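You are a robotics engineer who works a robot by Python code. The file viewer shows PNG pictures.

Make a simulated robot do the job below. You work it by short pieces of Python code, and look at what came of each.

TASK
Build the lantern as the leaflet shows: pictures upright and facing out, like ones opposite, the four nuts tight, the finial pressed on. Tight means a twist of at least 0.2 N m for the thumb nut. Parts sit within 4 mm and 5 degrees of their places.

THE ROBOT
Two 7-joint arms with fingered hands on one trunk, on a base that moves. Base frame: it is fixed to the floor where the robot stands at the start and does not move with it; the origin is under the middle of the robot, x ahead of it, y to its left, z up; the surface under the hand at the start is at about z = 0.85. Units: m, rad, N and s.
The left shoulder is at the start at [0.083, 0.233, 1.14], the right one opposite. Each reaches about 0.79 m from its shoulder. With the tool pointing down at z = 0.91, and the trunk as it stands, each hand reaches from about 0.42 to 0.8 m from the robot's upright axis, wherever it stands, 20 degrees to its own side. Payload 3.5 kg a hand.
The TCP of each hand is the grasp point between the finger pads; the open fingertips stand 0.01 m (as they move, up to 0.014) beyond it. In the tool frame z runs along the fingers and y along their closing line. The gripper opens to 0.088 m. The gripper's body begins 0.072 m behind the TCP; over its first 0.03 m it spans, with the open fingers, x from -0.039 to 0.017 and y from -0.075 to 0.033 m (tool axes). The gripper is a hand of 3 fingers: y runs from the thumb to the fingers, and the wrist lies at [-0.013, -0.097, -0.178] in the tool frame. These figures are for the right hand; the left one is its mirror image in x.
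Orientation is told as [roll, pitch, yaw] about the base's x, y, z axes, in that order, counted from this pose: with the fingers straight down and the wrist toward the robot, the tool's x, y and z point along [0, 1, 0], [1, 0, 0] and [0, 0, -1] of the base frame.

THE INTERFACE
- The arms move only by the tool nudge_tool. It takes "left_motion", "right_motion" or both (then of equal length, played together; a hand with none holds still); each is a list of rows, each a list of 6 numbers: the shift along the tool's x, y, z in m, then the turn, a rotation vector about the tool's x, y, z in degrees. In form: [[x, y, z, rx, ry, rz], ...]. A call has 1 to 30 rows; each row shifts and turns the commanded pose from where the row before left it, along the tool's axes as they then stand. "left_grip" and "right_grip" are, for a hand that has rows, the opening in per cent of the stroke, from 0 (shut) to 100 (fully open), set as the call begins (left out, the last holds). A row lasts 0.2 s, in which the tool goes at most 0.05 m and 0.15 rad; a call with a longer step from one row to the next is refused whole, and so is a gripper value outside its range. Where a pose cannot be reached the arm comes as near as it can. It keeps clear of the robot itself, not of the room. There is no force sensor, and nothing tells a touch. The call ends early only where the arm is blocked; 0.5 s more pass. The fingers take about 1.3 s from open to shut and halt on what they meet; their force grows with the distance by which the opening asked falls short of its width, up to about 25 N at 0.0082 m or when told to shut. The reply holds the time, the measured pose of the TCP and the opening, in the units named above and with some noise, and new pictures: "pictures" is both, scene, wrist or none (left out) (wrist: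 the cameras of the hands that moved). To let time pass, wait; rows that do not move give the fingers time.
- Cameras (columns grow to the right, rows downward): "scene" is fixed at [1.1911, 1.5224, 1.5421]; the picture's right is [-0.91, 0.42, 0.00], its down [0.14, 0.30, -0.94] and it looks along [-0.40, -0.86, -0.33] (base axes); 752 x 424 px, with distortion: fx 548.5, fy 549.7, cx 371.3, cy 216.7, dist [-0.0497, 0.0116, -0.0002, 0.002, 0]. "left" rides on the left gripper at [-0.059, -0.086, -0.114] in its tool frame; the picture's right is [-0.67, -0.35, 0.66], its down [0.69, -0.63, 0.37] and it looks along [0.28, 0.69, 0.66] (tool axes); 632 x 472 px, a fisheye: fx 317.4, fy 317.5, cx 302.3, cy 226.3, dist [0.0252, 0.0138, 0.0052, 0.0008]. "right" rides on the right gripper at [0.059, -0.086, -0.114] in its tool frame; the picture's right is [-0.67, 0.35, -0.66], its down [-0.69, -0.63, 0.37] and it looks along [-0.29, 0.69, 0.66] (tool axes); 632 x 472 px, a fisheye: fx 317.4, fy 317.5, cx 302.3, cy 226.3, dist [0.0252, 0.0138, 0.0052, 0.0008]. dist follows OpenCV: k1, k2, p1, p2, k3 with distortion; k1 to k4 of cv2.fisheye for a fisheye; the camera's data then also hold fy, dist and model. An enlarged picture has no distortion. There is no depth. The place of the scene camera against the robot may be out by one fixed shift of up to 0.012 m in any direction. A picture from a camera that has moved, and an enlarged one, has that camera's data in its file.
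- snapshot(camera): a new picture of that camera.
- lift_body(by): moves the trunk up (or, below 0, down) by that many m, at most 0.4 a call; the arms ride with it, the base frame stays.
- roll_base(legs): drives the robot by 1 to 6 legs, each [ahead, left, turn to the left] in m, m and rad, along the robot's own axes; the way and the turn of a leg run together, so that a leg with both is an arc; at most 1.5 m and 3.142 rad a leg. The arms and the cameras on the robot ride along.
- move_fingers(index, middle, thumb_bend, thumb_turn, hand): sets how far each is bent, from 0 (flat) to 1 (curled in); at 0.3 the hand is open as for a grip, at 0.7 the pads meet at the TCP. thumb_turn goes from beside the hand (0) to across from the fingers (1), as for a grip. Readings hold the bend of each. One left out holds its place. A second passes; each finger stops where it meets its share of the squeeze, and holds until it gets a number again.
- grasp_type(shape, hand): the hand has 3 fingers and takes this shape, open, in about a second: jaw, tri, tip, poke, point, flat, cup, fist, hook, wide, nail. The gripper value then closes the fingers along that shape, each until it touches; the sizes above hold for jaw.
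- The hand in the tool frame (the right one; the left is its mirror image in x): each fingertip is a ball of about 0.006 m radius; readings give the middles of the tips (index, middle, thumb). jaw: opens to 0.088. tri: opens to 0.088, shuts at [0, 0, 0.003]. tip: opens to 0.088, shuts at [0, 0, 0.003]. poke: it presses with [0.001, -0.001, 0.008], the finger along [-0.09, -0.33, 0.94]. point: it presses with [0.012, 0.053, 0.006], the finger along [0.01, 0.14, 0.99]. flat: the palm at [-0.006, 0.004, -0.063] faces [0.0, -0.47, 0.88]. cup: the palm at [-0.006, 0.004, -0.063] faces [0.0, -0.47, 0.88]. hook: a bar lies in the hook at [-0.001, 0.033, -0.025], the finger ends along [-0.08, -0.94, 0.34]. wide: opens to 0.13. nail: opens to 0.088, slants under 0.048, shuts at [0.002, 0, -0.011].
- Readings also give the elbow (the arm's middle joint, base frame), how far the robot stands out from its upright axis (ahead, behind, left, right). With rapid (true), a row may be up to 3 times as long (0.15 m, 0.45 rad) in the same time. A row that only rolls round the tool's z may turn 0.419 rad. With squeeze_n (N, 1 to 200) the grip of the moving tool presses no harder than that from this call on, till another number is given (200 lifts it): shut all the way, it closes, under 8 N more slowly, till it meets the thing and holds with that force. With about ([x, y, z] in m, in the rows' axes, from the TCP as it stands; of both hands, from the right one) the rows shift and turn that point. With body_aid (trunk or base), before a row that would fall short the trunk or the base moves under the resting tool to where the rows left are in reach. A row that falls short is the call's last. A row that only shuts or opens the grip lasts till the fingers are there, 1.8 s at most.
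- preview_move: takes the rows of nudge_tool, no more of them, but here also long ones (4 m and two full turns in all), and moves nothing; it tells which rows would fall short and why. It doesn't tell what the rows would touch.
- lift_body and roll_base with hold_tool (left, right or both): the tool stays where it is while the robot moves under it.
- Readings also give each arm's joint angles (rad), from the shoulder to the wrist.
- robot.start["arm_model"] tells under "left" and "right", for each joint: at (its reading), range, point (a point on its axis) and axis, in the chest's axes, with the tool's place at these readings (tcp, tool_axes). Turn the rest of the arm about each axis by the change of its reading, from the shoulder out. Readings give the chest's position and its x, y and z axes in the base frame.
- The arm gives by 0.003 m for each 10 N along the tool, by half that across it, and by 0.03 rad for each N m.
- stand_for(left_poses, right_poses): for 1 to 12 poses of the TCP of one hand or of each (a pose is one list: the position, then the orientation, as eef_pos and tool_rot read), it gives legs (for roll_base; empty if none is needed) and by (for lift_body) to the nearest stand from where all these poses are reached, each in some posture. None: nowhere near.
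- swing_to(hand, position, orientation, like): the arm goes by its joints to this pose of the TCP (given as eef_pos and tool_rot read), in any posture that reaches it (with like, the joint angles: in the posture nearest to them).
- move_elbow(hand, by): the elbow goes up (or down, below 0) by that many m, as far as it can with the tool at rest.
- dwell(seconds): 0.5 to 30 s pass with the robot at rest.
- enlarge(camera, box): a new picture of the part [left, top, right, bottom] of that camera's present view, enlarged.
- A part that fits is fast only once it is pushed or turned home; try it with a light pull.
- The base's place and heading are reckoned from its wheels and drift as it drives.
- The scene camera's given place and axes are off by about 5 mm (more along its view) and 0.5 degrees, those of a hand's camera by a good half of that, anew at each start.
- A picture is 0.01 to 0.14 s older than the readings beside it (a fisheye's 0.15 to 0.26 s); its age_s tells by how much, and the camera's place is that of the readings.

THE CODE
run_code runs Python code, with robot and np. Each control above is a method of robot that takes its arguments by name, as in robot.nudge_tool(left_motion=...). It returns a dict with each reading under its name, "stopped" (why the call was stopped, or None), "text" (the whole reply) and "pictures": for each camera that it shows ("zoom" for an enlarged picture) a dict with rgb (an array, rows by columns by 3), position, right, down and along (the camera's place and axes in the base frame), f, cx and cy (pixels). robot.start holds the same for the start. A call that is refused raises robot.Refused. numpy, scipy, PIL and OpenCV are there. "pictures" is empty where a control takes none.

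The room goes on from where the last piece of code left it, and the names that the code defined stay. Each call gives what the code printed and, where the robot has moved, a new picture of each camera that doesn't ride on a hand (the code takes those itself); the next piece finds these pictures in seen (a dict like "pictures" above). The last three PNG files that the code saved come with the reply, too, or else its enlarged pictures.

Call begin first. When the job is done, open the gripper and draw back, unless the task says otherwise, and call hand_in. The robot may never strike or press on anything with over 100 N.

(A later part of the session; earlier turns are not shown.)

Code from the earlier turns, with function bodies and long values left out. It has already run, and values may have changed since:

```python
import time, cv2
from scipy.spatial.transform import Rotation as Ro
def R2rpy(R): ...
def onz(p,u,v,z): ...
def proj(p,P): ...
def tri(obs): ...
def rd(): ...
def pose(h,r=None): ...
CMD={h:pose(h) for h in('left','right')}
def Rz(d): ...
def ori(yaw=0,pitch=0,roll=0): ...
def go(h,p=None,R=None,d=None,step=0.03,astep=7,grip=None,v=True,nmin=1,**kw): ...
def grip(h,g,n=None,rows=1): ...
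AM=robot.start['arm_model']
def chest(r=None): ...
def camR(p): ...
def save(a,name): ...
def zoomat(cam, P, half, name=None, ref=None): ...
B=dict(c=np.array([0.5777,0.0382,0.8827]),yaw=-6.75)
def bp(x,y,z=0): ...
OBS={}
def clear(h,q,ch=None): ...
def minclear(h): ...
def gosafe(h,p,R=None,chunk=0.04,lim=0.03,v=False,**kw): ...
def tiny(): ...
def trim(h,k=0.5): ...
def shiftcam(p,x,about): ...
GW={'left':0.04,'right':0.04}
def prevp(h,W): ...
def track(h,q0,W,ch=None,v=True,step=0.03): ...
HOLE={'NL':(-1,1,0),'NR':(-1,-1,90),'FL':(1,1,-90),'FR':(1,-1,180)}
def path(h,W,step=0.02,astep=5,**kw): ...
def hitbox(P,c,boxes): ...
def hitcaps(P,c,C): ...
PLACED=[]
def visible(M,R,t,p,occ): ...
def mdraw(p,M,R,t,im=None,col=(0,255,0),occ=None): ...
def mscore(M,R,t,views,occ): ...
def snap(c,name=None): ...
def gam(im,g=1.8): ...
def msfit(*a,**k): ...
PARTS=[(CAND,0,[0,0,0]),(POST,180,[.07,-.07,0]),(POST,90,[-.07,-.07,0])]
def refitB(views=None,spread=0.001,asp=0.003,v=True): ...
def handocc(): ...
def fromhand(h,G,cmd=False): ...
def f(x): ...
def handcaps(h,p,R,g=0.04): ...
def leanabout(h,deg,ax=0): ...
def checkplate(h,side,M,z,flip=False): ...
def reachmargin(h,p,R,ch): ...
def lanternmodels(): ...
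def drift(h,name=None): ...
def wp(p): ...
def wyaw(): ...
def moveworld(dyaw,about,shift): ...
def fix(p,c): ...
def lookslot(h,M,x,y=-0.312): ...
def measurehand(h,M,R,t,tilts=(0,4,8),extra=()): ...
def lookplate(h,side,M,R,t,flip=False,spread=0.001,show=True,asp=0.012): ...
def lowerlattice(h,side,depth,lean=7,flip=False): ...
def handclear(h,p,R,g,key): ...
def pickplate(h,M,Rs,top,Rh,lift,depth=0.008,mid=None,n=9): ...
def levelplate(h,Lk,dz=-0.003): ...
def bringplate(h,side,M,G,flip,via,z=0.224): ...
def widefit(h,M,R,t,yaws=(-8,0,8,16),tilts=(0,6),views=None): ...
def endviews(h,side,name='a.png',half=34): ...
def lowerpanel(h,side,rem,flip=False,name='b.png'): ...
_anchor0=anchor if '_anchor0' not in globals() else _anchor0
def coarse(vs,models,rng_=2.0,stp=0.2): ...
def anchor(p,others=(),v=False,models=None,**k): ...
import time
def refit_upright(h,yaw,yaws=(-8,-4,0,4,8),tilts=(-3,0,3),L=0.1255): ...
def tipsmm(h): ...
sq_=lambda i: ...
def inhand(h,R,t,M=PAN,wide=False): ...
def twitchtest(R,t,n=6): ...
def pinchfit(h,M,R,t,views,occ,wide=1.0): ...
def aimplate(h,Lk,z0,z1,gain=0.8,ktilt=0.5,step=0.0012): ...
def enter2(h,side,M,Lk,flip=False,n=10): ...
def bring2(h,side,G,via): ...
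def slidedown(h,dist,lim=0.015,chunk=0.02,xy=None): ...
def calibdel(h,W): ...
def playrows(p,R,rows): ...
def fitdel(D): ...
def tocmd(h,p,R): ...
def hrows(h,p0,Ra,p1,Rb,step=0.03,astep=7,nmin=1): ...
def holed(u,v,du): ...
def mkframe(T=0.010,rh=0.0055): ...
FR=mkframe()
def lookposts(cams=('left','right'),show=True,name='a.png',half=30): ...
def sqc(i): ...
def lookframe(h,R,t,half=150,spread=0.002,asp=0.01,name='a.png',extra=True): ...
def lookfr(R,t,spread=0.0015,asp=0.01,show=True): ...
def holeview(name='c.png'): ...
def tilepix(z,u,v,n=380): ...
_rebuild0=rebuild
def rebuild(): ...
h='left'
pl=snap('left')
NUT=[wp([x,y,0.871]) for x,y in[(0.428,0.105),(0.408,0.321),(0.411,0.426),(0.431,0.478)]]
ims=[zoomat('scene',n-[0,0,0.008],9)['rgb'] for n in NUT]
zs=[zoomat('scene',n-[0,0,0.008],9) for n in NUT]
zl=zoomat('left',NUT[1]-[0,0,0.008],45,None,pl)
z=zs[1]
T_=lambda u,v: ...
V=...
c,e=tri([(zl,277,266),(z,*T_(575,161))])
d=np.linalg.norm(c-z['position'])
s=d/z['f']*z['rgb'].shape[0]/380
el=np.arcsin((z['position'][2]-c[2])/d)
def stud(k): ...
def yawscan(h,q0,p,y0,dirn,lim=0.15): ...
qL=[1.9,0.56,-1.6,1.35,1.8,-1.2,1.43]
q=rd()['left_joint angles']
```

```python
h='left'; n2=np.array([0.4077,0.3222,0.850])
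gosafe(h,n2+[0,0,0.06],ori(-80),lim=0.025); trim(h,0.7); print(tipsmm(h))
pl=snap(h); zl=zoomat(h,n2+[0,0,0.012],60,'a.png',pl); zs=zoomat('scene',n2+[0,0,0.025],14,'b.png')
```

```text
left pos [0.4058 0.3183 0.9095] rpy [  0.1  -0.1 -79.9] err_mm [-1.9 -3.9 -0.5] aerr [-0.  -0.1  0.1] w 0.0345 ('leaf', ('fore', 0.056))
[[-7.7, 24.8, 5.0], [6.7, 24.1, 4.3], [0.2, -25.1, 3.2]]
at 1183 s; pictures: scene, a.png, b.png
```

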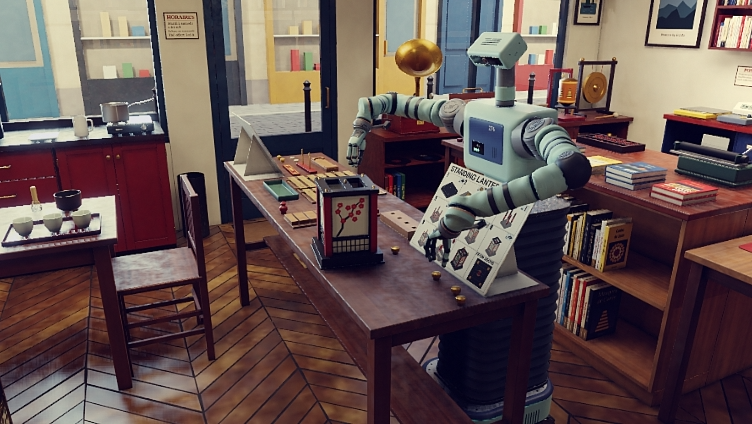

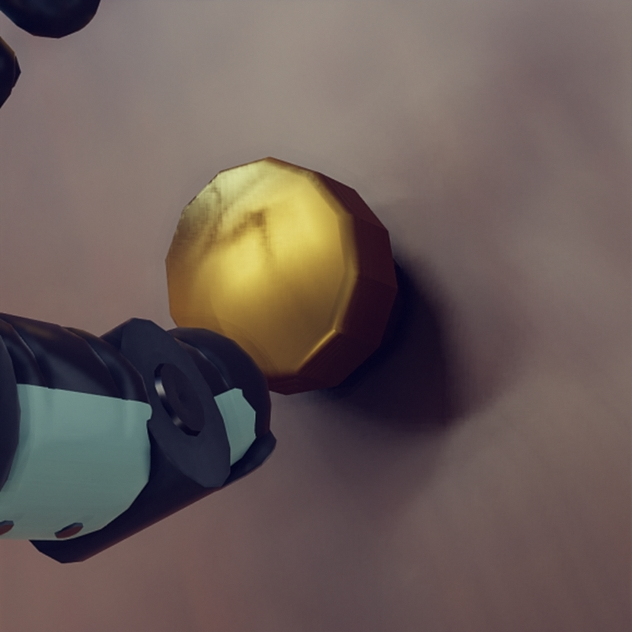

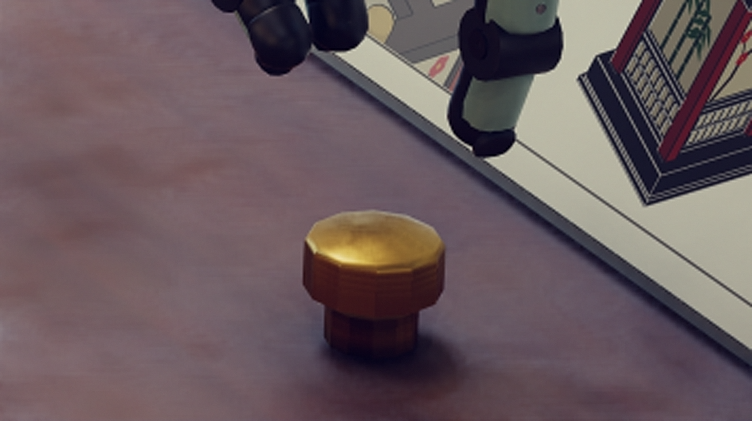

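```python
def mknut(rh=0.0134,rn=0.0091,z1=0.010,z2=0.020,n=12):
    P=[];D=[];K=[]
    def add(a,b,m,n1,n2,part):
        a=np.array(a);b=np.array(b)
        for s in(np.arange(m)+.5)/m*0.8+0.1: P.append(a+(b-a)*s); D.append((b-a)/np.linalg.norm(b-a)); K.append([*n1,*n2,part])
    for r,za,zb,part in((rh,z1,z2,0),(rn,0,z1,1)):
        for i in range(n):
            a0,a1,am,ap=[2*np.pi*(i+x)/n for x in(0,1,.5,-.5)]; e=lambda a,z:[r*np.cos(a),r*np.sin(a),z]; N=lambda a:[np.cos(a),np.sin(a),0]
            if part==0: add(e(a0,zb),e(a1,zb),4,N(am),[0,0,1],2)
            add(e(a0,za),e(a1,za),4,N(am),[0,0,-1],part); add(e(a0,za),e(a0,zb),6,N(am),N(ap),part)
    K=np.array(K); M=dict(P=np.array(P),D=np.array(D),boxes=[(np.array([-.011,-.011,z1]),np.array([.011,.011,z2]))],H=z2)
    def vis(c):
        d=c-M['P']; f1=(d*K[:,:3]).sum(1)>0; f2=(d*K[:,3:6]).sum(1)>0; v=(f1!=f2)|((K[:,6]==2)&f1&f2)
        s=(z1-M['P'][:,2])/d[:,2]; X=M['P']+d*s[:,None]; return v&~((K[:,6]==1)&(d[:,2]>0)&(np.linalg.norm(X[:,:2],axis=1)<rh*1.02))
    M['visf']=vis; return M
_visible0=visible if '_visible0' not in globals() else _visible0
def visible(M,R,t,p,occ):
    if 'visf' not in M: return _visible0(M,R,t,p,occ)
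    c=np.array(p['position']); Pw=M['P']@R.T+t; v=M['visf'](R.T@(c-t))&~hitcaps(Pw,c,occ)&((Pw-c)@p['along']>0.01)
    for m,r,tt in PLACED:
        if m is FR or (m is NUTM and np.linalg.norm(tt-t)>0.03): v&=~hitbox((Pw-tt)@r,r.T@(c-tt),m['boxes'])
    return v
NUTM=mknut()
def fitnut(t,views,R=None,spread=0.0015,tilt=0.004,phases=range(0,30,6),occ=None,zs=None):
    occ=handocc() if occ is None else occ; R=np.eye(3) if R is None else R; res=[]; sp=np.array([spread,spread,spread if zs is None else zs])
    for a in phases:
        r,tt=msfit(NUTM,R@Rz(a),t,views,spread=sp,aspread=np.array([tilt,tilt,0.04]),n=120,top=1,pr=(tilt*2,tilt*2,0.3,*(sp*2)),occ=occ,ws=(0.8,0.5,0.4)); res.append((mscore(NUTM,r,tt,views,occ),r,tt))
    s,R,t=max(res,key=lambda x:x[0]); return R,t,s
def phase(R): return np.degrees(np.arctan2(R[1,0],R[0,0]))%30
def shownut(views,R,t,name='a.png',n=420): save(np.hstack([cv2.resize(sqc(mdraw(p,NUTM,R,t,gam(p['rgb'],1.3))),(n,n),interpolation=cv2.INTER_AREA) for p in views]),name)
t0=time.time(); R,t,s=fitnut(n2+[0,0,0.0003],[zl,zs],zs=0.0005); print(t,phase(R),s,time.time()-t0); shownut([zl,zs],R,t,n=600)
```

```text
[0.4075 0.3207 0.8492] 29.15813008084974 1.2990272 2.1421473026275635
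at 1183 s; pictures: a.png
```

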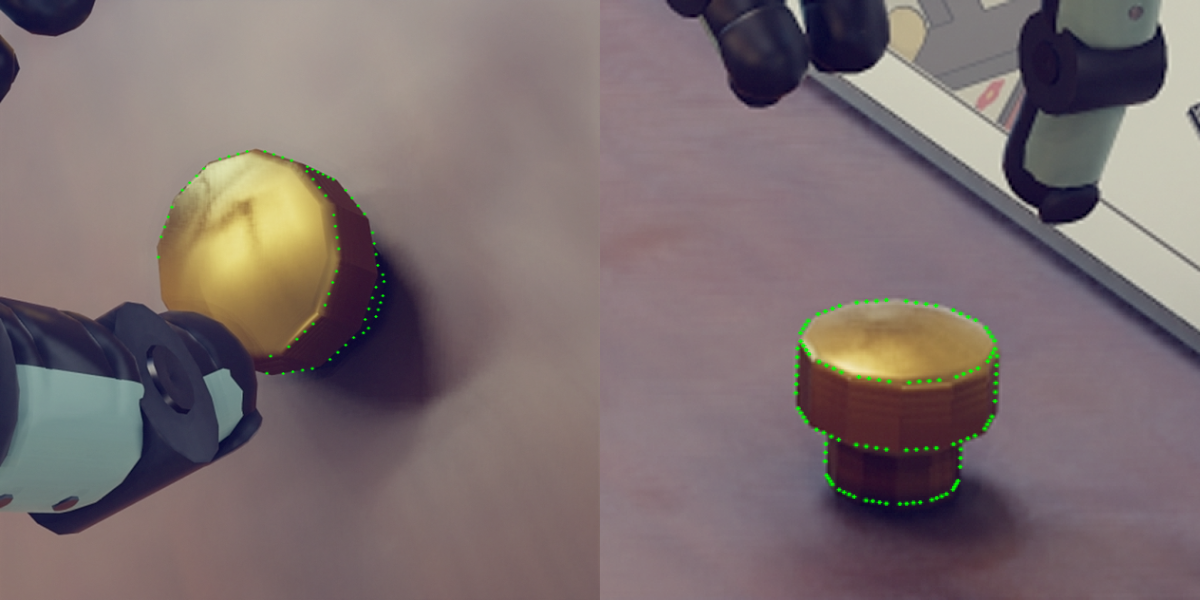

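```python
def looknut(h,t,R=None,other=None,half=55,spread=0.0015,tilt=0.03,name='a.png',phases=range(0,30,6),scene=True):
    vs=[]; p=snap(h); vs.append(zoomat(h,t+[0,0,0.012],half,None,p))
    if other: po=snap(other); vs.append(zoomat(other,t+[0,0,0.008],28,None,po))
    if scene: vs.append(zoomat('scene',t+[0,0,0.008],12))
    R,t,s=fitnut(t,vs,R,spread=spread,tilt=tilt,phases=phases); shownut(vs,R,t,name); return R,t,s,vs
def tiltof(R): return np.degrees(R[:2,2]).round(1)
def picknut(h,t,Rh,n=8):
    pg=t+[0,0,0.0185]-Rh@[0,0.0,0]
    gosafe(h,pg+[0,0,0.016],Rh,lim=0.015); trim(h,0.6); go(h,pg+[0,0,0.016],Rh,v=False,nmin=2); go(h,pg,Rh,step=0.004); print(minclear(h))
    grip(h,0,n=n); print(tipsmm(h)); GW[h]=0.026
    go(h,d=[0,0,0.02],step=0.004); print(tipsmm(h))
    R,t,s,vs=looknut(h,t+[0,0,0.02]); p,Rm=pose(h); print('in hand',(Rm.T@(t-p)*1e3).round(1),'tilt',tiltof(R),'s',s); return R,t
R,t=picknut(h,t,ori(-80))
```

```text
left pos [0.4069 0.3204 0.8813] rpy [ -0.2  -0.2 -80. ] err_mm [-0.6 -0.3 -2.4] aerr [-0.3  0.1  0. ] w 0.0345 ('leaf', ('cam', 0.044))
left pos [0.4077 0.3212 0.868 ] rpy [ -0.1  -0.2 -80. ] err_mm [0.2 0.5 0.3] aerr [-0.2  0.   0. ] w 0.0345
('leaf', ('cam', 0.038))
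left pos [0.4077 0.3214 0.8682] rpy [ -0.1  -0.2 -80. ] err_mm [0.2 0.7 0.5] aerr [-0.2  0.   0. ] w 0.0186 [0.61, 0.61, 0.61, 1.0]
[[-8.6, 15.4, 4.2], [7.9, 16.1, 4.3], [0.4, -18.1, 2.6]]
left pos [0.4073 0.322  0.8864] rpy [ -0.1  -0.2 -79.9] err_mm [-0.2  1.3 -1.3] aerr [-0.2  0.   0.1] w 0.0198
[[-6.7, 15.7, 2.7], [6.7, 16.3, 3.4], [-0.8, -17.1, 2.1]]
in hand [-0.5  0.7 19. ] tilt [0.6 3.6] s 1.2508185
at 1189 s; pictures: scene, a.png
```

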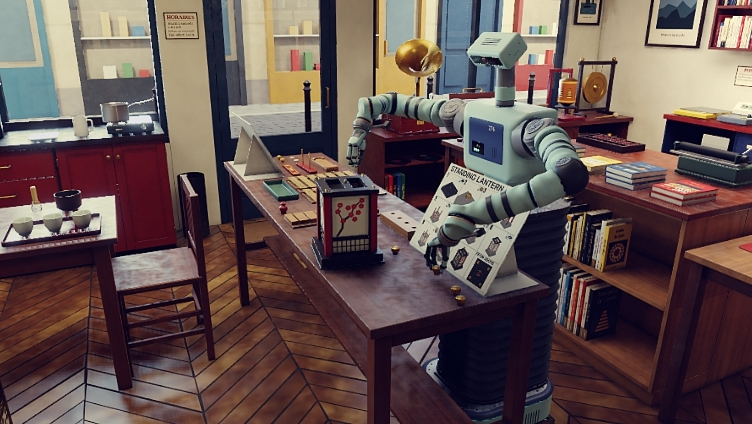

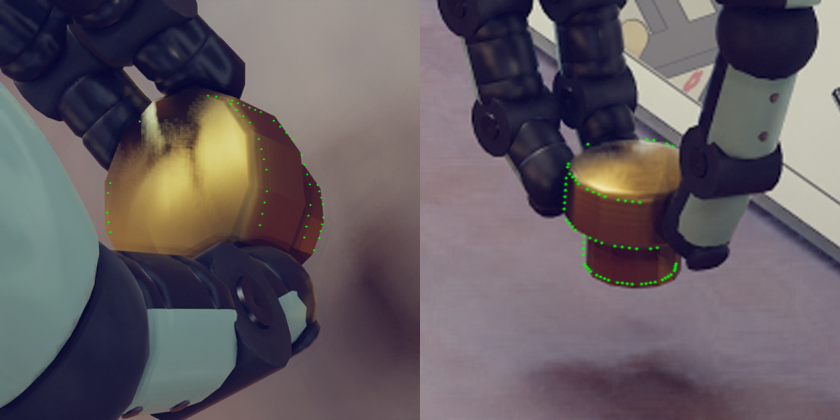

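```python
p,Rm=pose(h); Gn=(Rm.T@R,Rm.T@(t-p))
gosafe(h,CMD[h][0]+[0.01,0,0.12],lim=0.02); gosafe(h,[0.48,0.29,1.16],ori(-50)); 
pN=stud('NL'); W=[(pN+[0,0.03,0.06],ori(0)),(pN+[0,0,0.045],ori(40))]
if prevp(h,W): path(h,W)
trim(h,0.7); print(rd()[h+'_elbow'],tipsmm(h))
pl=snap(h); pr=snap('right'); save(np.hstack([pl['rgb'],pr['rgb']]),'b.png')
R,t=fromhand(h,Gn); R,t,s,vs=looknut(h,t,R,half=70,phases=(-6,0,6)); print(t-pN,tiltof(R),s)
```

```text
left pos [0.4183 0.3204 1.0077] rpy [  0.   -0.1 -80. ] err_mm [ 0.8 -0.3 -0. ] aerr [-0.1 -0.   0. ] w 0.0198 ('leaf', ('upper', 0.099))
left pos [0.4795 0.2908 1.1585] rpy [ -0.   -0.2 -49.9] err_mm [-0.5  0.8 -1.5] aerr [-0.1 -0.1  0.1] w 0.0194 ('leaf', ('upper', 0.131))
5 rows: every row is in reach | left 
   [1.976, 0.937, -1.618, 1.826, 1.738, -1.415, 1.805] ('lant', ('f1', 0.058)) 0.0194
   [2.161, 0.602, -1.859, 1.578, 2.098, -1.721, 2.552] ('lant', ('thumb', 0.036)) 0.0194
left pos [0.5224 0.1325 1.1401] rpy [ 0.1 -0.2 39.6] err_mm [ 2.6  1.3 -0.6] aerr [ 0.2 -0.1 -0.4] w 0.0194
[0.3062, 0.3225, 1.4099] [[-6.7, 15.7, 2.7], [6.7, 16.3, 3.4], [-0.9, -17.3, 1.9]]
[-0.0006  0.0021  0.0261] [-0.3 -0.4] 1.0691042
at 1202 s; pictures: scene, b.png, a.png
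```

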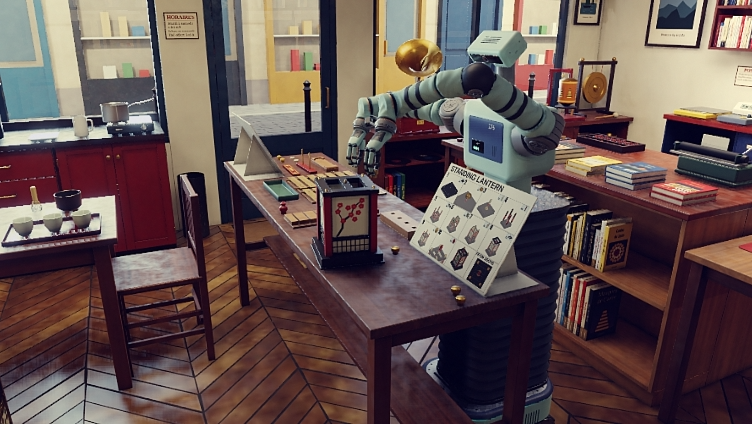

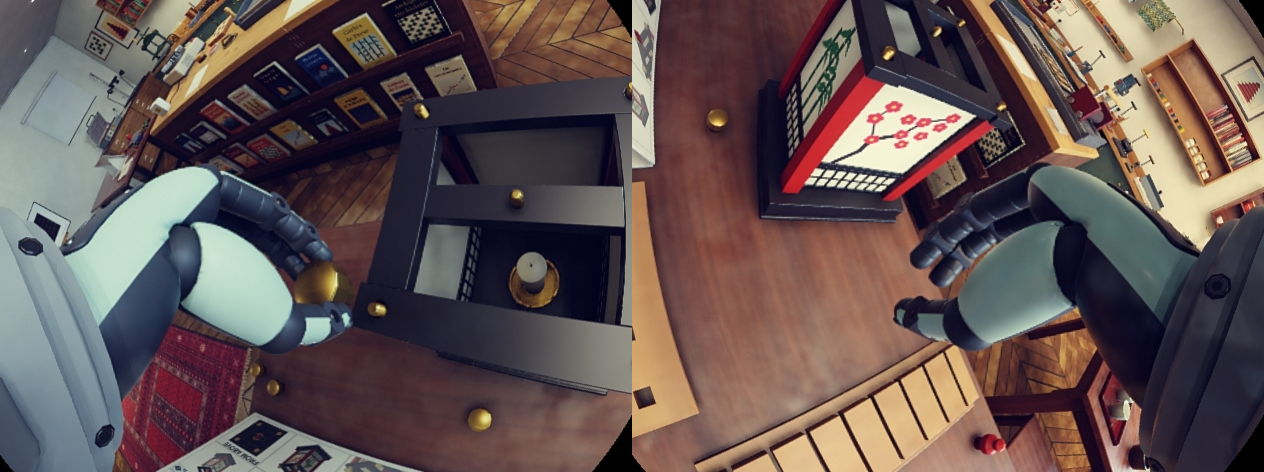

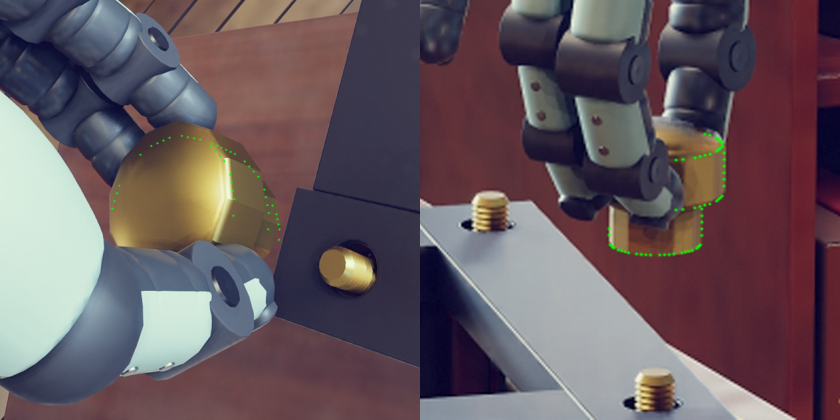

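```python
def mkstud(r=0.0039,rt=0.0031,L=0.0065,n=24):
    P=[];D=[];K=[]
    for i in range(n):
        a=2*np.pi*i/n; u=np.array([np.cos(a),np.sin(a),0]); tn=np.array([-u[1],u[0],0])
        P.append(u*rt); D.append(tn); K.append([0,a]); P.append(u*r+[0,0,-0.001]); D.append(tn); K.append([2,a])
    for i in range(72):
        a=2*np.pi*i/72; u=np.array([np.cos(a),np.sin(a),0])
        for z in np.linspace(0.0013,L,8): P.append(u*r+[0,0,-z]); D.append([0,0,1]); K.append([1,a])
    K=np.array(K); M=dict(P=np.array(P),D=np.array(D,float),boxes=[],H=0)
    def vis(c):
        da=np.cos(K[:,1]-np.arctan2(c[1],c[0])); el=np.arctan2(c[2],np.linalg.norm(c[:2]))
        return (K[:,0]==0)|((K[:,0]==1)&(np.abs(da)<np.sin(np.pi/72)))|((K[:,0]==2)&(da<-0.1)&(el>0.9))
    M['visf']=vis; return M
STUD=mkstud()
def regstud(p,S_,spread=0.002,occ=None):
    occ=handocc() if occ is None else occ; best=None
    r,t=msfit(STUD,np.eye(3),S_,[p],spread=spread,aspread=1e-5,n=500,top=4,pr=(1e-4,1e-4,1e-4,0.004,0.004,0.004),occ=occ,ws=(0.6,0.4))
    c=np.array(p['position']); a=(S_-c)/np.linalg.norm(S_-c); b=(t-c)/np.linalg.norm(t-c)
    q=shiftcam(p,np.r_[np.cross(b,a),0,0,0],c); return q,np.linalg.norm(np.cross(b,a))*np.linalg.norm(S_-c)*1e3
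def nutoverstud(h,S_,R,t,other=None,phases=(-6,0,6),spread=0.0015,tilt=0.025,name='a.png',hh=62):
    mid=(t+S_)/2+[0,0,0.006]; p=snap(h); vs=[zoomat(h,mid,hh,None,p),zoomat('scene',mid,12)]
    if other: po=snap(other); vs.append(zoomat(other,mid,30,None,po))
    rs=[regstud(v,S_) for v in vs]; vs=[r[0] for r in rs]
    R,t,s=fitnut(t,vs,R,spread=spread,tilt=tilt,phases=phases); print('  reg',[round(r[1],1) for r in rs],'nut-stud',((t-S_)*1e3).round(1),'tilt',tiltof(R),'s',round(float(s),2))
    save(np.hstack([cv2.resize(sqc(mdraw(p,STUD,np.eye(3),S_,mdraw(p,NUTM,R,t,gam(p['rgb'],1.3)),(0,255,255))),(500,500),interpolation=cv2.INTER_AREA) for p in vs]),name); return R,t
R,t=nutoverstud(h,pN,R,t,spread=0.002)
```

```text
reg [np.float64(2.3), np.float64(1.5)] nut-stud [ 1.7  3.9 27.5] tilt [0.5 0.3] s 1.39
at 1202 s; pictures: a.png
```

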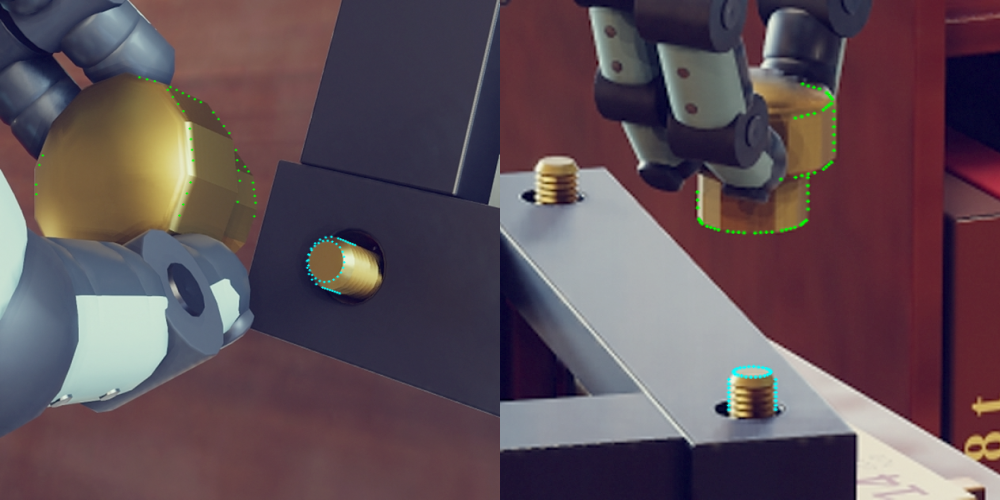

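```python
d=pN+[0,0,0.015]-t; go(h,d=d,step=0.004); R,t=nutoverstud(h,pN,R,t+d,phases=(0,))
d=pN+[0,0,0.014]-t; go(h,d=d,step=0.002); R,t=nutoverstud(h,pN,R,t+d,phases=(0,))
```

```text
left pos [0.5198 0.1281 1.1273] rpy [ 0.1 -0.2 39.6] err_mm [-0.1 -0.1 -0.5] aerr [ 0.1 -0.  -0.1] w 0.0194
  reg [np.float64(4.3), np.float64(1.4)] nut-stud [-0.4  0.9 15.4] tilt [ 1.5 -0.2] s 1.4
left pos [0.519  0.1277 1.1266] rpy [ 0.1 -0.2 39.6] err_mm [-1.3  0.3  0.2] aerr [ 0.1 -0.  -0.1] w 0.0194
  reg [np.float64(8.4), np.float64(1.5)] nut-stud [ 1.4  2.3 15.1] tilt [-1.6 -1.9] s 1.26
at 1204 s; pictures: scene, a.png
```

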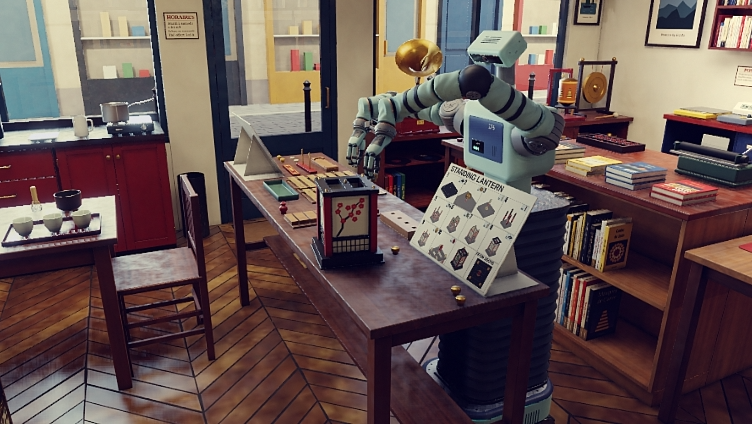

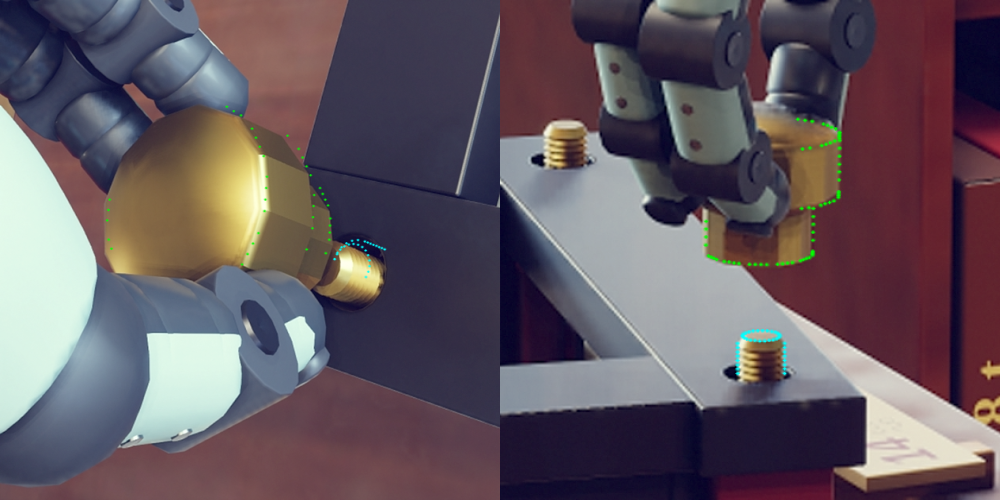

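```python
FREF={}
def nutoverstud(h,k,R,t,first=False,phases=(0,),spread=0.0012,tilt=0.02,name='a.png',scenestud=True):
    S_=stud(k); mid=(t+S_)/2+[0,0,0.006]; p=snap(h); zo=zoomat(h,mid,62,None,p); zw=zoomat(h,S_,130,None,p); zs=zoomat('scene',mid,12); occ=handocc()+[(t+[0,0,0.012],t+[0,0,0.017],0.0145)]
    if first:
        q,e=regstud(zo,S_); c=np.array(p['position']); x=Ro.from_matrix(camR(q)@camR(zo).T).as_rotvec(); qw=shiftcam(zw,np.r_[x,0,0,0],c)
        Rf,tf=msfit(FR,Rz(B['yaw']),bp(0,0,0.1928),[qw,q],spread=np.array([0.0015,0.0015,0.0003]),aspread=0.004,n=250,top=3,pr=(0.01,0.01,0.02,0.003,0.003,0.0007),occ=occ); FREF[k]=(Rf,tf); qs,e2=regstud(zs,S_); FREF[k,'s']=Ro.from_matrix(camR(qs)@camR(zs).T).as_rotvec()
    else:
        c=np.array(p['position']); x,b,b0=coarse([zw,zo],[(FR,*FREF[k])],rng_=1.6); vv=[shiftcam(a,x,c) for a in(zw,zo)]; qw,q=_anchor0(vv[0],vv[1:],models=[(FR,*FREF[k])]); qs=shiftcam(zs,np.r_[FREF[k,'s'],0,0,0],np.array(zs['position']))
    vs=[q,qs]; R,t,s=fitnut(t,vs,R,spread=spread,tilt=tilt,phases=phases); print('  nut-stud',((t-S_)*1e3).round(1),'tilt',tiltof(R),'phase',phase(R).round(0),'s',round(float(s),2))
    ims=[mdraw(p,STUD,np.eye(3),S_,mdraw(p,NUTM,R,t,gam(p['rgb'],1.3)),(0,255,255)) for p in vs]; ims[0]=mdraw(q,FR,*FREF[k],ims[0],(255,0,255),occ=occ)
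    save(np.hstack([cv2.resize(sqc(i),(500,500),interpolation=cv2.INTER_AREA) for i in ims]),name); return R,t
go(h,d=[0,0,0.012],step=0.004); t=pN+[0,0,0.027]; R,t=nutoverstud(h,'NL',R,t,first=True,name='b.png',phases=(-5,0,5),spread=0.002)
d=pN+[0,0,0.005]-t; go(h,d=d,step=0.004); R,t=nutoverstud(h,'NL',R,t+d)
```

```text
left pos [0.5199 0.1271 1.1368] rpy [ 0.1 -0.1 39.6] err_mm [-0.4 -0.3 -1.6] aerr [-0.   0.1 -0.1] w 0.0195
  nut-stud [-0.  -0.7 25.4] tilt [ 0.6 -0.2] phase 29.0 s 1.43
left pos [0.5196 0.1287 1.118 ] rpy [ 0.1 -0.1 39.6] err_mm [-0.7  0.6 -0. ] aerr [-0.   0.1 -0.1] w 0.0201
  nut-stud [ 0.9 -0.5  5. ] tilt [ 1.  -0.8] phase 2.0 s 1.33
at 1208 s; pictures: scene, b.png, a.png
```

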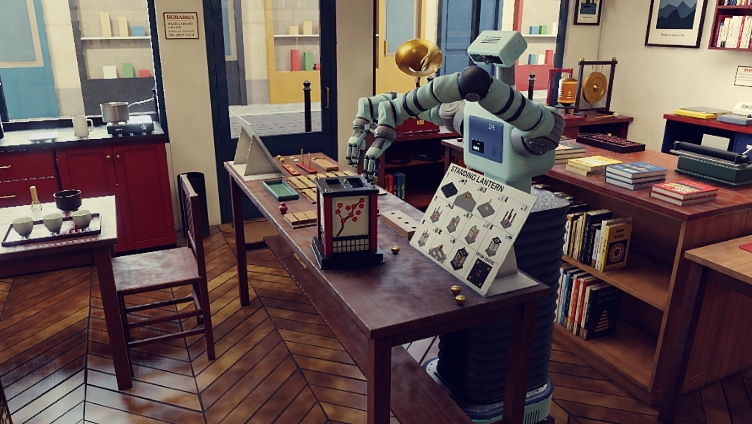

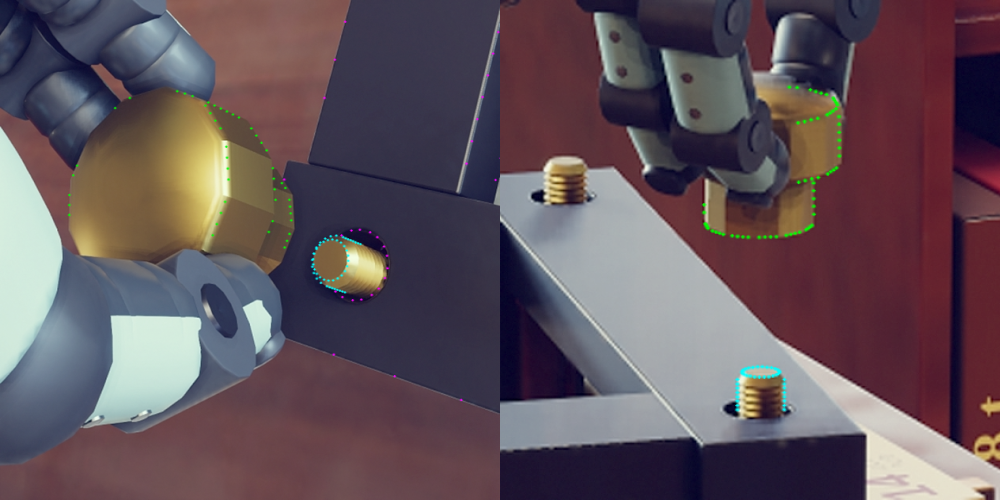

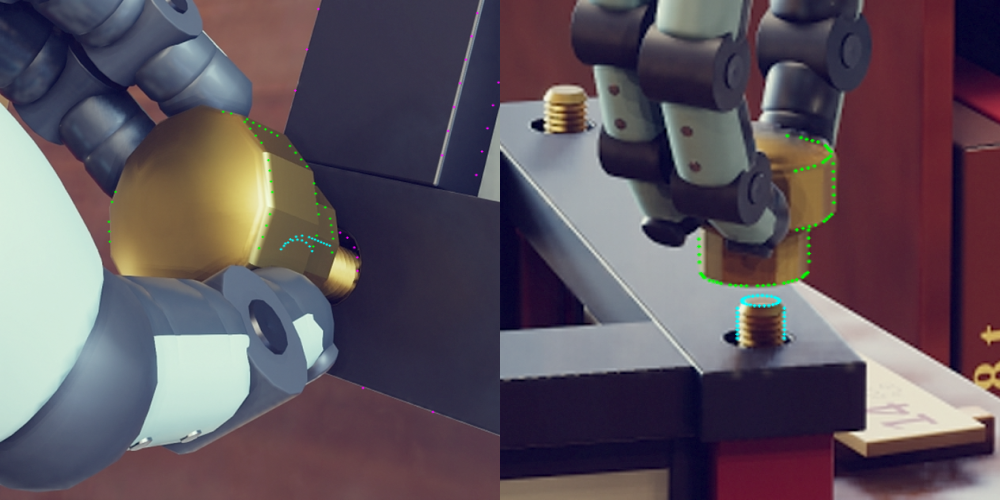

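```python
d=(pN-t)*[0.8,0.8,0]+[0,0,-0.0035]; go(h,d=d,step=0.002); R,t=nutoverstud(h,'NL',R,t+d,name='b.png')
if np.linalg.norm((t-pN)[:2])<0.0009:
    d=(pN-t)*[0.5,0.5,0]+[0,0,-0.0035]; go(h,d=d,step=0.0012); R,t=nutoverstud(h,'NL',R,t+d*0.7,spread=0.0015); print(tipsmm(h))
```

```text
left pos [0.5199 0.1286 1.1126] rpy [ 0.1 -0.2 39.6] err_mm [ 0.3  0.1 -1.9] aerr [ 0.1 -0.  -0.1] w 0.0193
  nut-stud [-0.2  0.1  1.6] tilt [-0.2 -0.7] phase 1.0 s 1.41
left pos [0.5194 0.1272 1.1106] rpy [ 0.1 -0.2 39.6] err_mm [-0.3 -1.3 -0.4] aerr [ 0.1 -0.  -0.1] w 0.0194
  nut-stud [-0.2 -0.1 -1.6] tilt [ 1.8 -1.4] phase 1.0 s 1.35
[[-6.7, 15.7, 2.7], [6.5, 16.2, 4.0], [1.0, -17.3, 3.3]]
at 1211 s; pictures: scene, b.png, a.png
```

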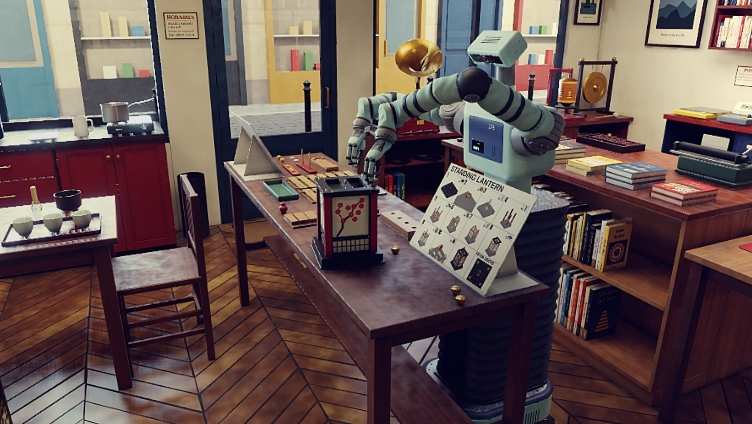

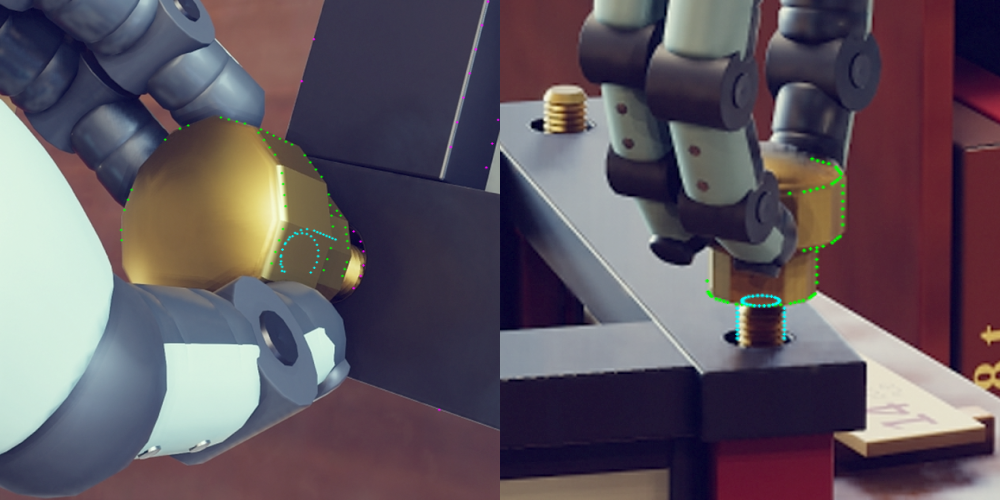

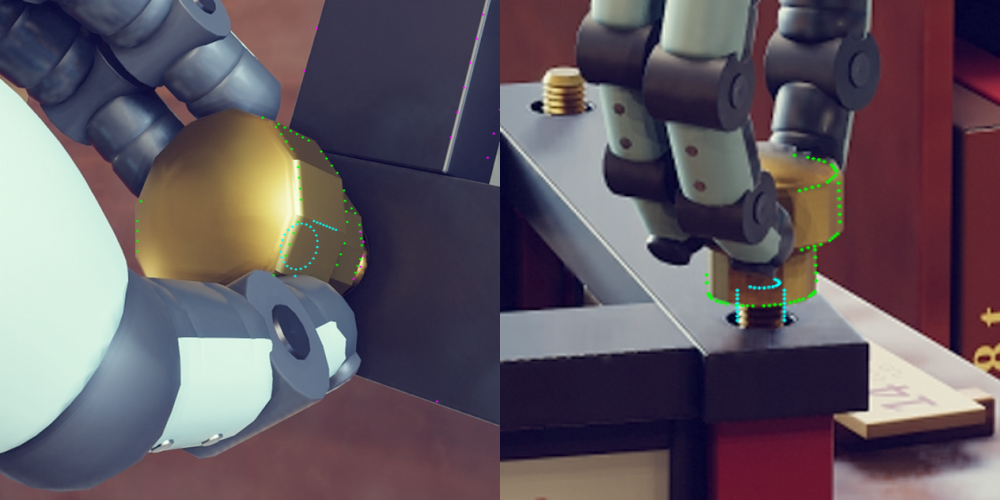

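```python
d=np.array([0,0,-0.002]); go(h,d=d,step=0.001); R,t=nutoverstud(h,'NL',R,t+d*0.5,spread=0.0012); print(tipsmm(h)); p,Rm=pose(h); print((Rm.T@(t-p)*1e3).round(1))
```

```text
left pos [0.5194 0.128  1.1106] rpy [ 0.1 -0.2 39.6] err_mm [-0.3 -0.5  1.6] aerr [ 0.1 -0.  -0.1] w 0.0199
  nut-stud [-0.2 -0.1 -1.6] tilt [ 1.5 -1.8] phase 0.0 s 1.35
[[-6.7, 15.7, 2.7], [6.8, 16.6, 3.1], [-0.3, -16.3, 2.2]]
[ 2.3  1.5 16.6]
at 1213 s; pictures: scene, a.png
```

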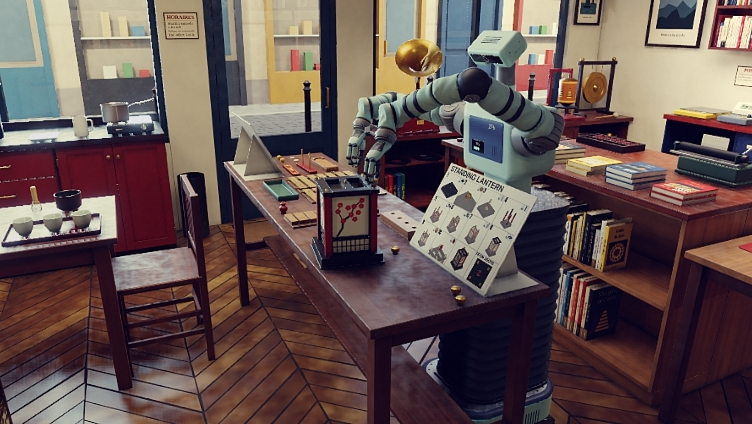

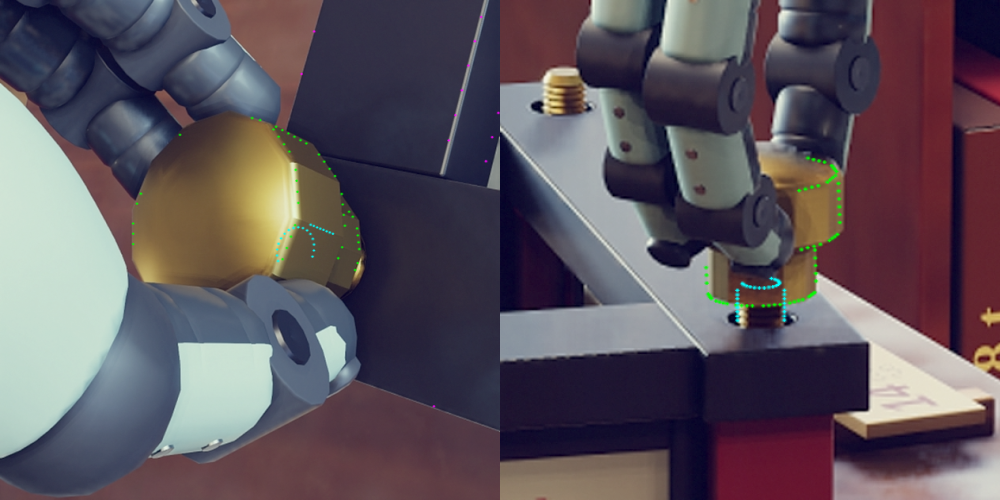

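```python
def yawof(h): return np.degrees(R2rpy(CMD[h][1]))[2]
def turn(h,dy,dz=0,c=(-0.0003,0.0007,0),astep=7,v=False):
    p,Rm=CMD[h]; ax=p+Rm@np.array(c); Rn=Rz(dy)@Rm; return go(h,ax-Rn@np.array(c)+[0,0,dz],Rn,astep=astep,v=v)
xy0=pose(h)[0][:2]
turn(h,-45,v=True); print(tipsmm(h),(pose(h)[0][:2]-xy0)*1e3); refitB()
R,t=nutoverstud(h,'NL',Rz(-45)@R,t,phases=(-10,-5,0,5,10),spread=0.0012)
```

```text
left pos [0.5202 0.1291 1.1094] rpy [-0.1  0.1 -5.3] err_mm [0.5 0.  0.4] aerr [-0.2  0.2 -0.1] w 0.0199
[[-6.7, 15.7, 2.7], [6.8, 16.6, 3.1], [-0.3, -16.3, 2.2]] [0.8 1.1]
base moved [ 0.   0.2 -0. ] -0.05 -> [0.5749 0.0492 0.8857] -11.27
  nut-stud [ 0.5  1.1 -1.2] tilt [ 0.6 -2.5] phase 17.0 s 1.42
at 1215 s; pictures: scene, a.png
```

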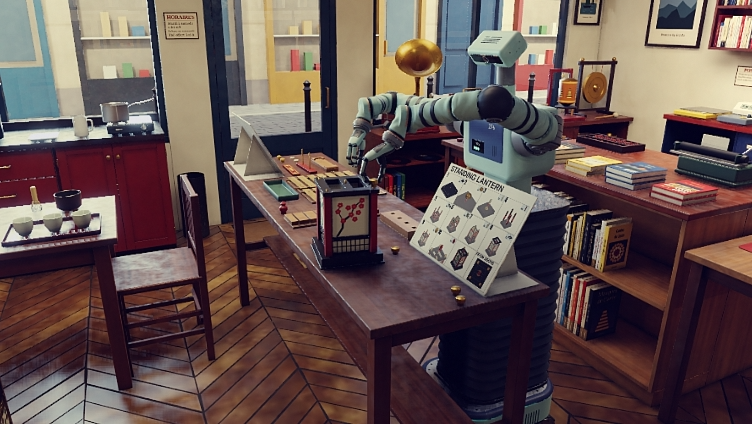

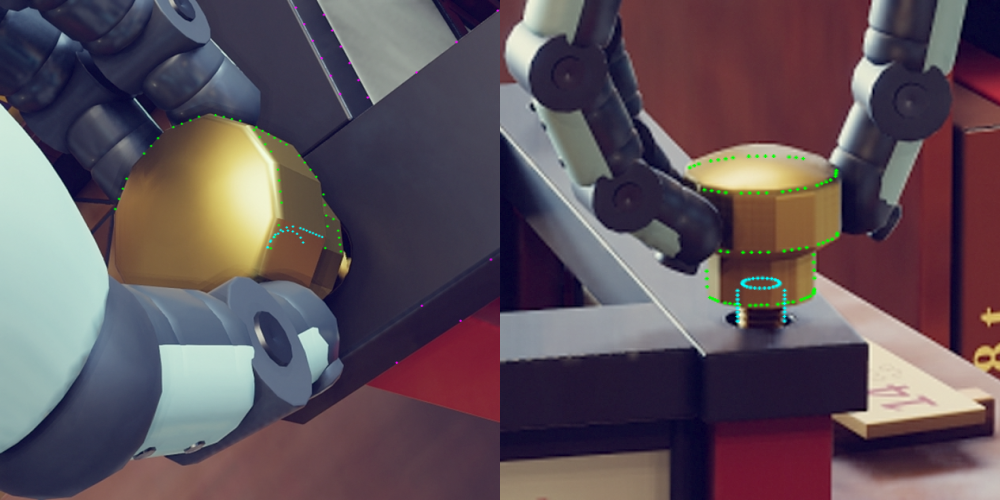

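```python
for i in range(2):
    turn(h,-45,dz=-0.0002,v=True); print(tipsmm(h),(pose(h)[0][:2]-xy0)*1e3,minclear(h)); refitB()
    R,t=nutoverstud(h,'NL',Rz(-45)@R,t,phases=(-10,-5,0,5,10),spread=0.0012,name='ab'[i]+'.png')
```

```text
left pos [0.5205 0.1296 1.1094] rpy [  0.1  -0.2 -50. ] err_mm [0.3 0.2 0.6] aerr [-0.  -0.1  0.3] w 0.02
[[-6.7, 15.7, 2.7], [6.8, 16.6, 3.1], [-0.3, -16.3, 2.2]] [1.1 1.6] ('lant', ('thumb', 0.012))
base moved [ 0.  0. -0.] 0.01 -> [0.5749 0.0492 0.8857] -11.26
  nut-stud [ 0.1  1.8 -1.7] tilt [-1.7 -3.9] phase 22.0 s 1.24
left pos [0.5203 0.1292 1.111 ] rpy [  0.1  -0.3 -95.3] err_mm [-0.5 -0.2  2.4] aerr [-0.2 -0.  -0.1] w 0.02
[[-6.7, 15.7, 2.7], [6.8, 16.6, 3.1], [0.6, -17.1, 2.3]] [0.9 1.2] ('lant', ('thumb', 0.011))
base moved [-0.   0.1 -0. ] -0.06 -> [0.5749 0.0492 0.8857] -11.33
  nut-stud [ 1.2 -0.  -2.1] tilt [-1.  -2.4] phase 29.0 s 1.44
at 1219 s; pictures: scene, a.png, b.png
```

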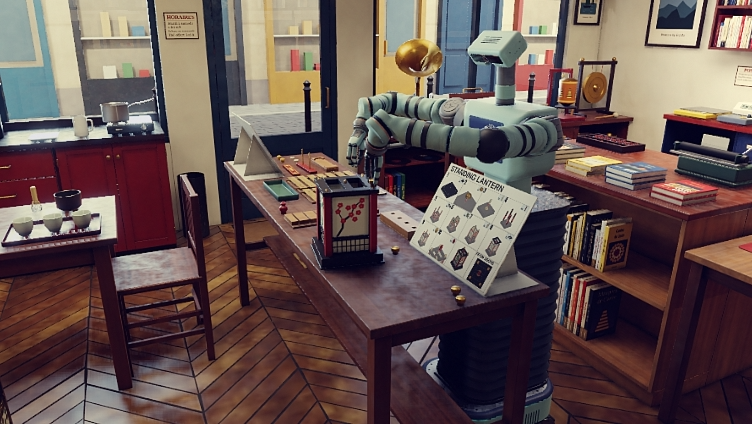

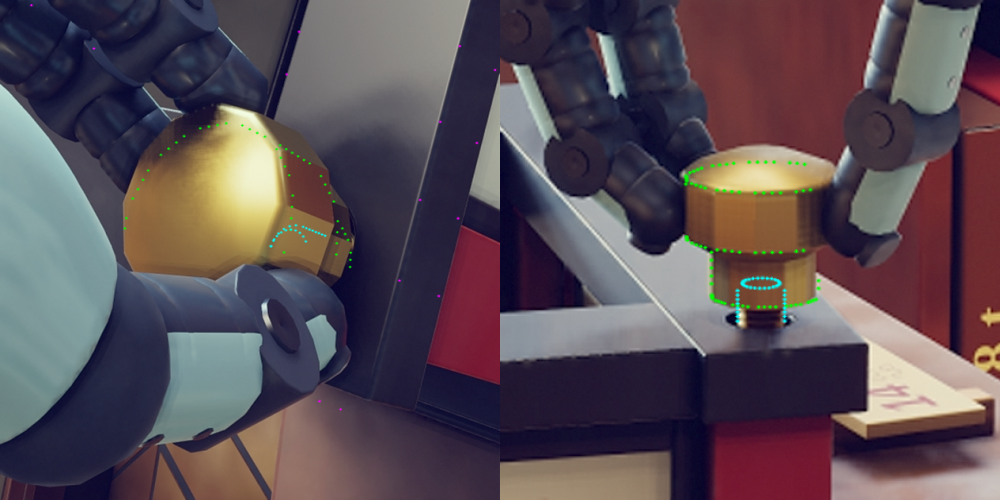

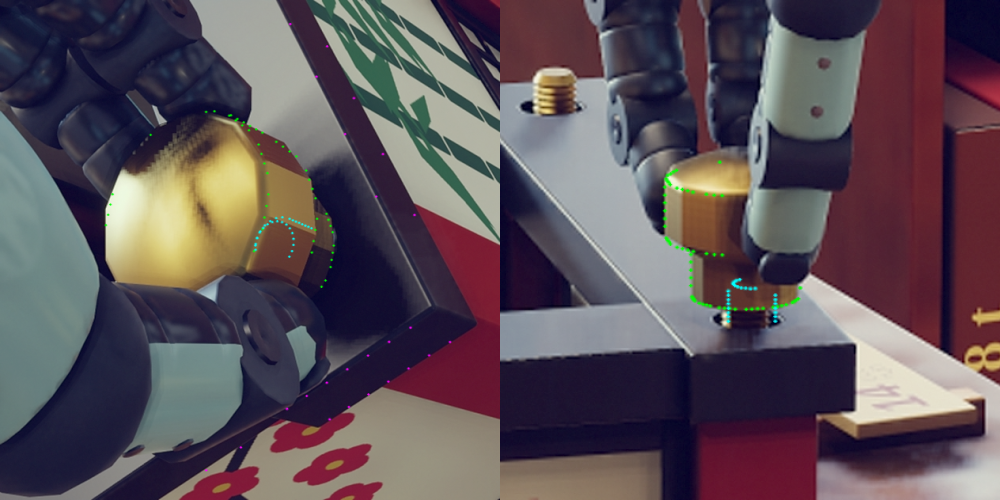

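```python
go(h,d=[0,0,0.0015],v=False); go(h,grip=30,nmin=2,v=False); go(h,grip=44,nmin=3,v=False); GW[h]=0.038; print(tipsmm(h))
zoomat('scene',pN+[0,0,0.006],12,'b.png')
turn(h,135,dz=0.0015,astep=8,v=True); print((pose(h)[0][:2]-xy0)*1e3)
R,t=nutoverstud(h,'NL',R,t,phases=(-10,-5,0,5,10),spread=0.0012); refitB()
```

```text
[[-7.4, 25.2, 3.1], [7.3, 26.2, 4.7], [0.2, -26.1, 3.2]]
left pos [0.5192 0.1274 1.1133] rpy [ 0.1  0.  39.9] err_mm [-0.5 -1.1  1.7] aerr [-0.1  0.1  0.2] w 0.0376
[-0.2 -0.6]
  nut-stud [ 0.8  0.7 -1.8] tilt [ 1.3 -2.1] phase 30.0 s 1.32
base moved [-0.  -0.1 -0. ] 0.06 -> [0.5749 0.0492 0.8857] -11.27
at 1227 s; pictures: scene, b.png, a.png
```

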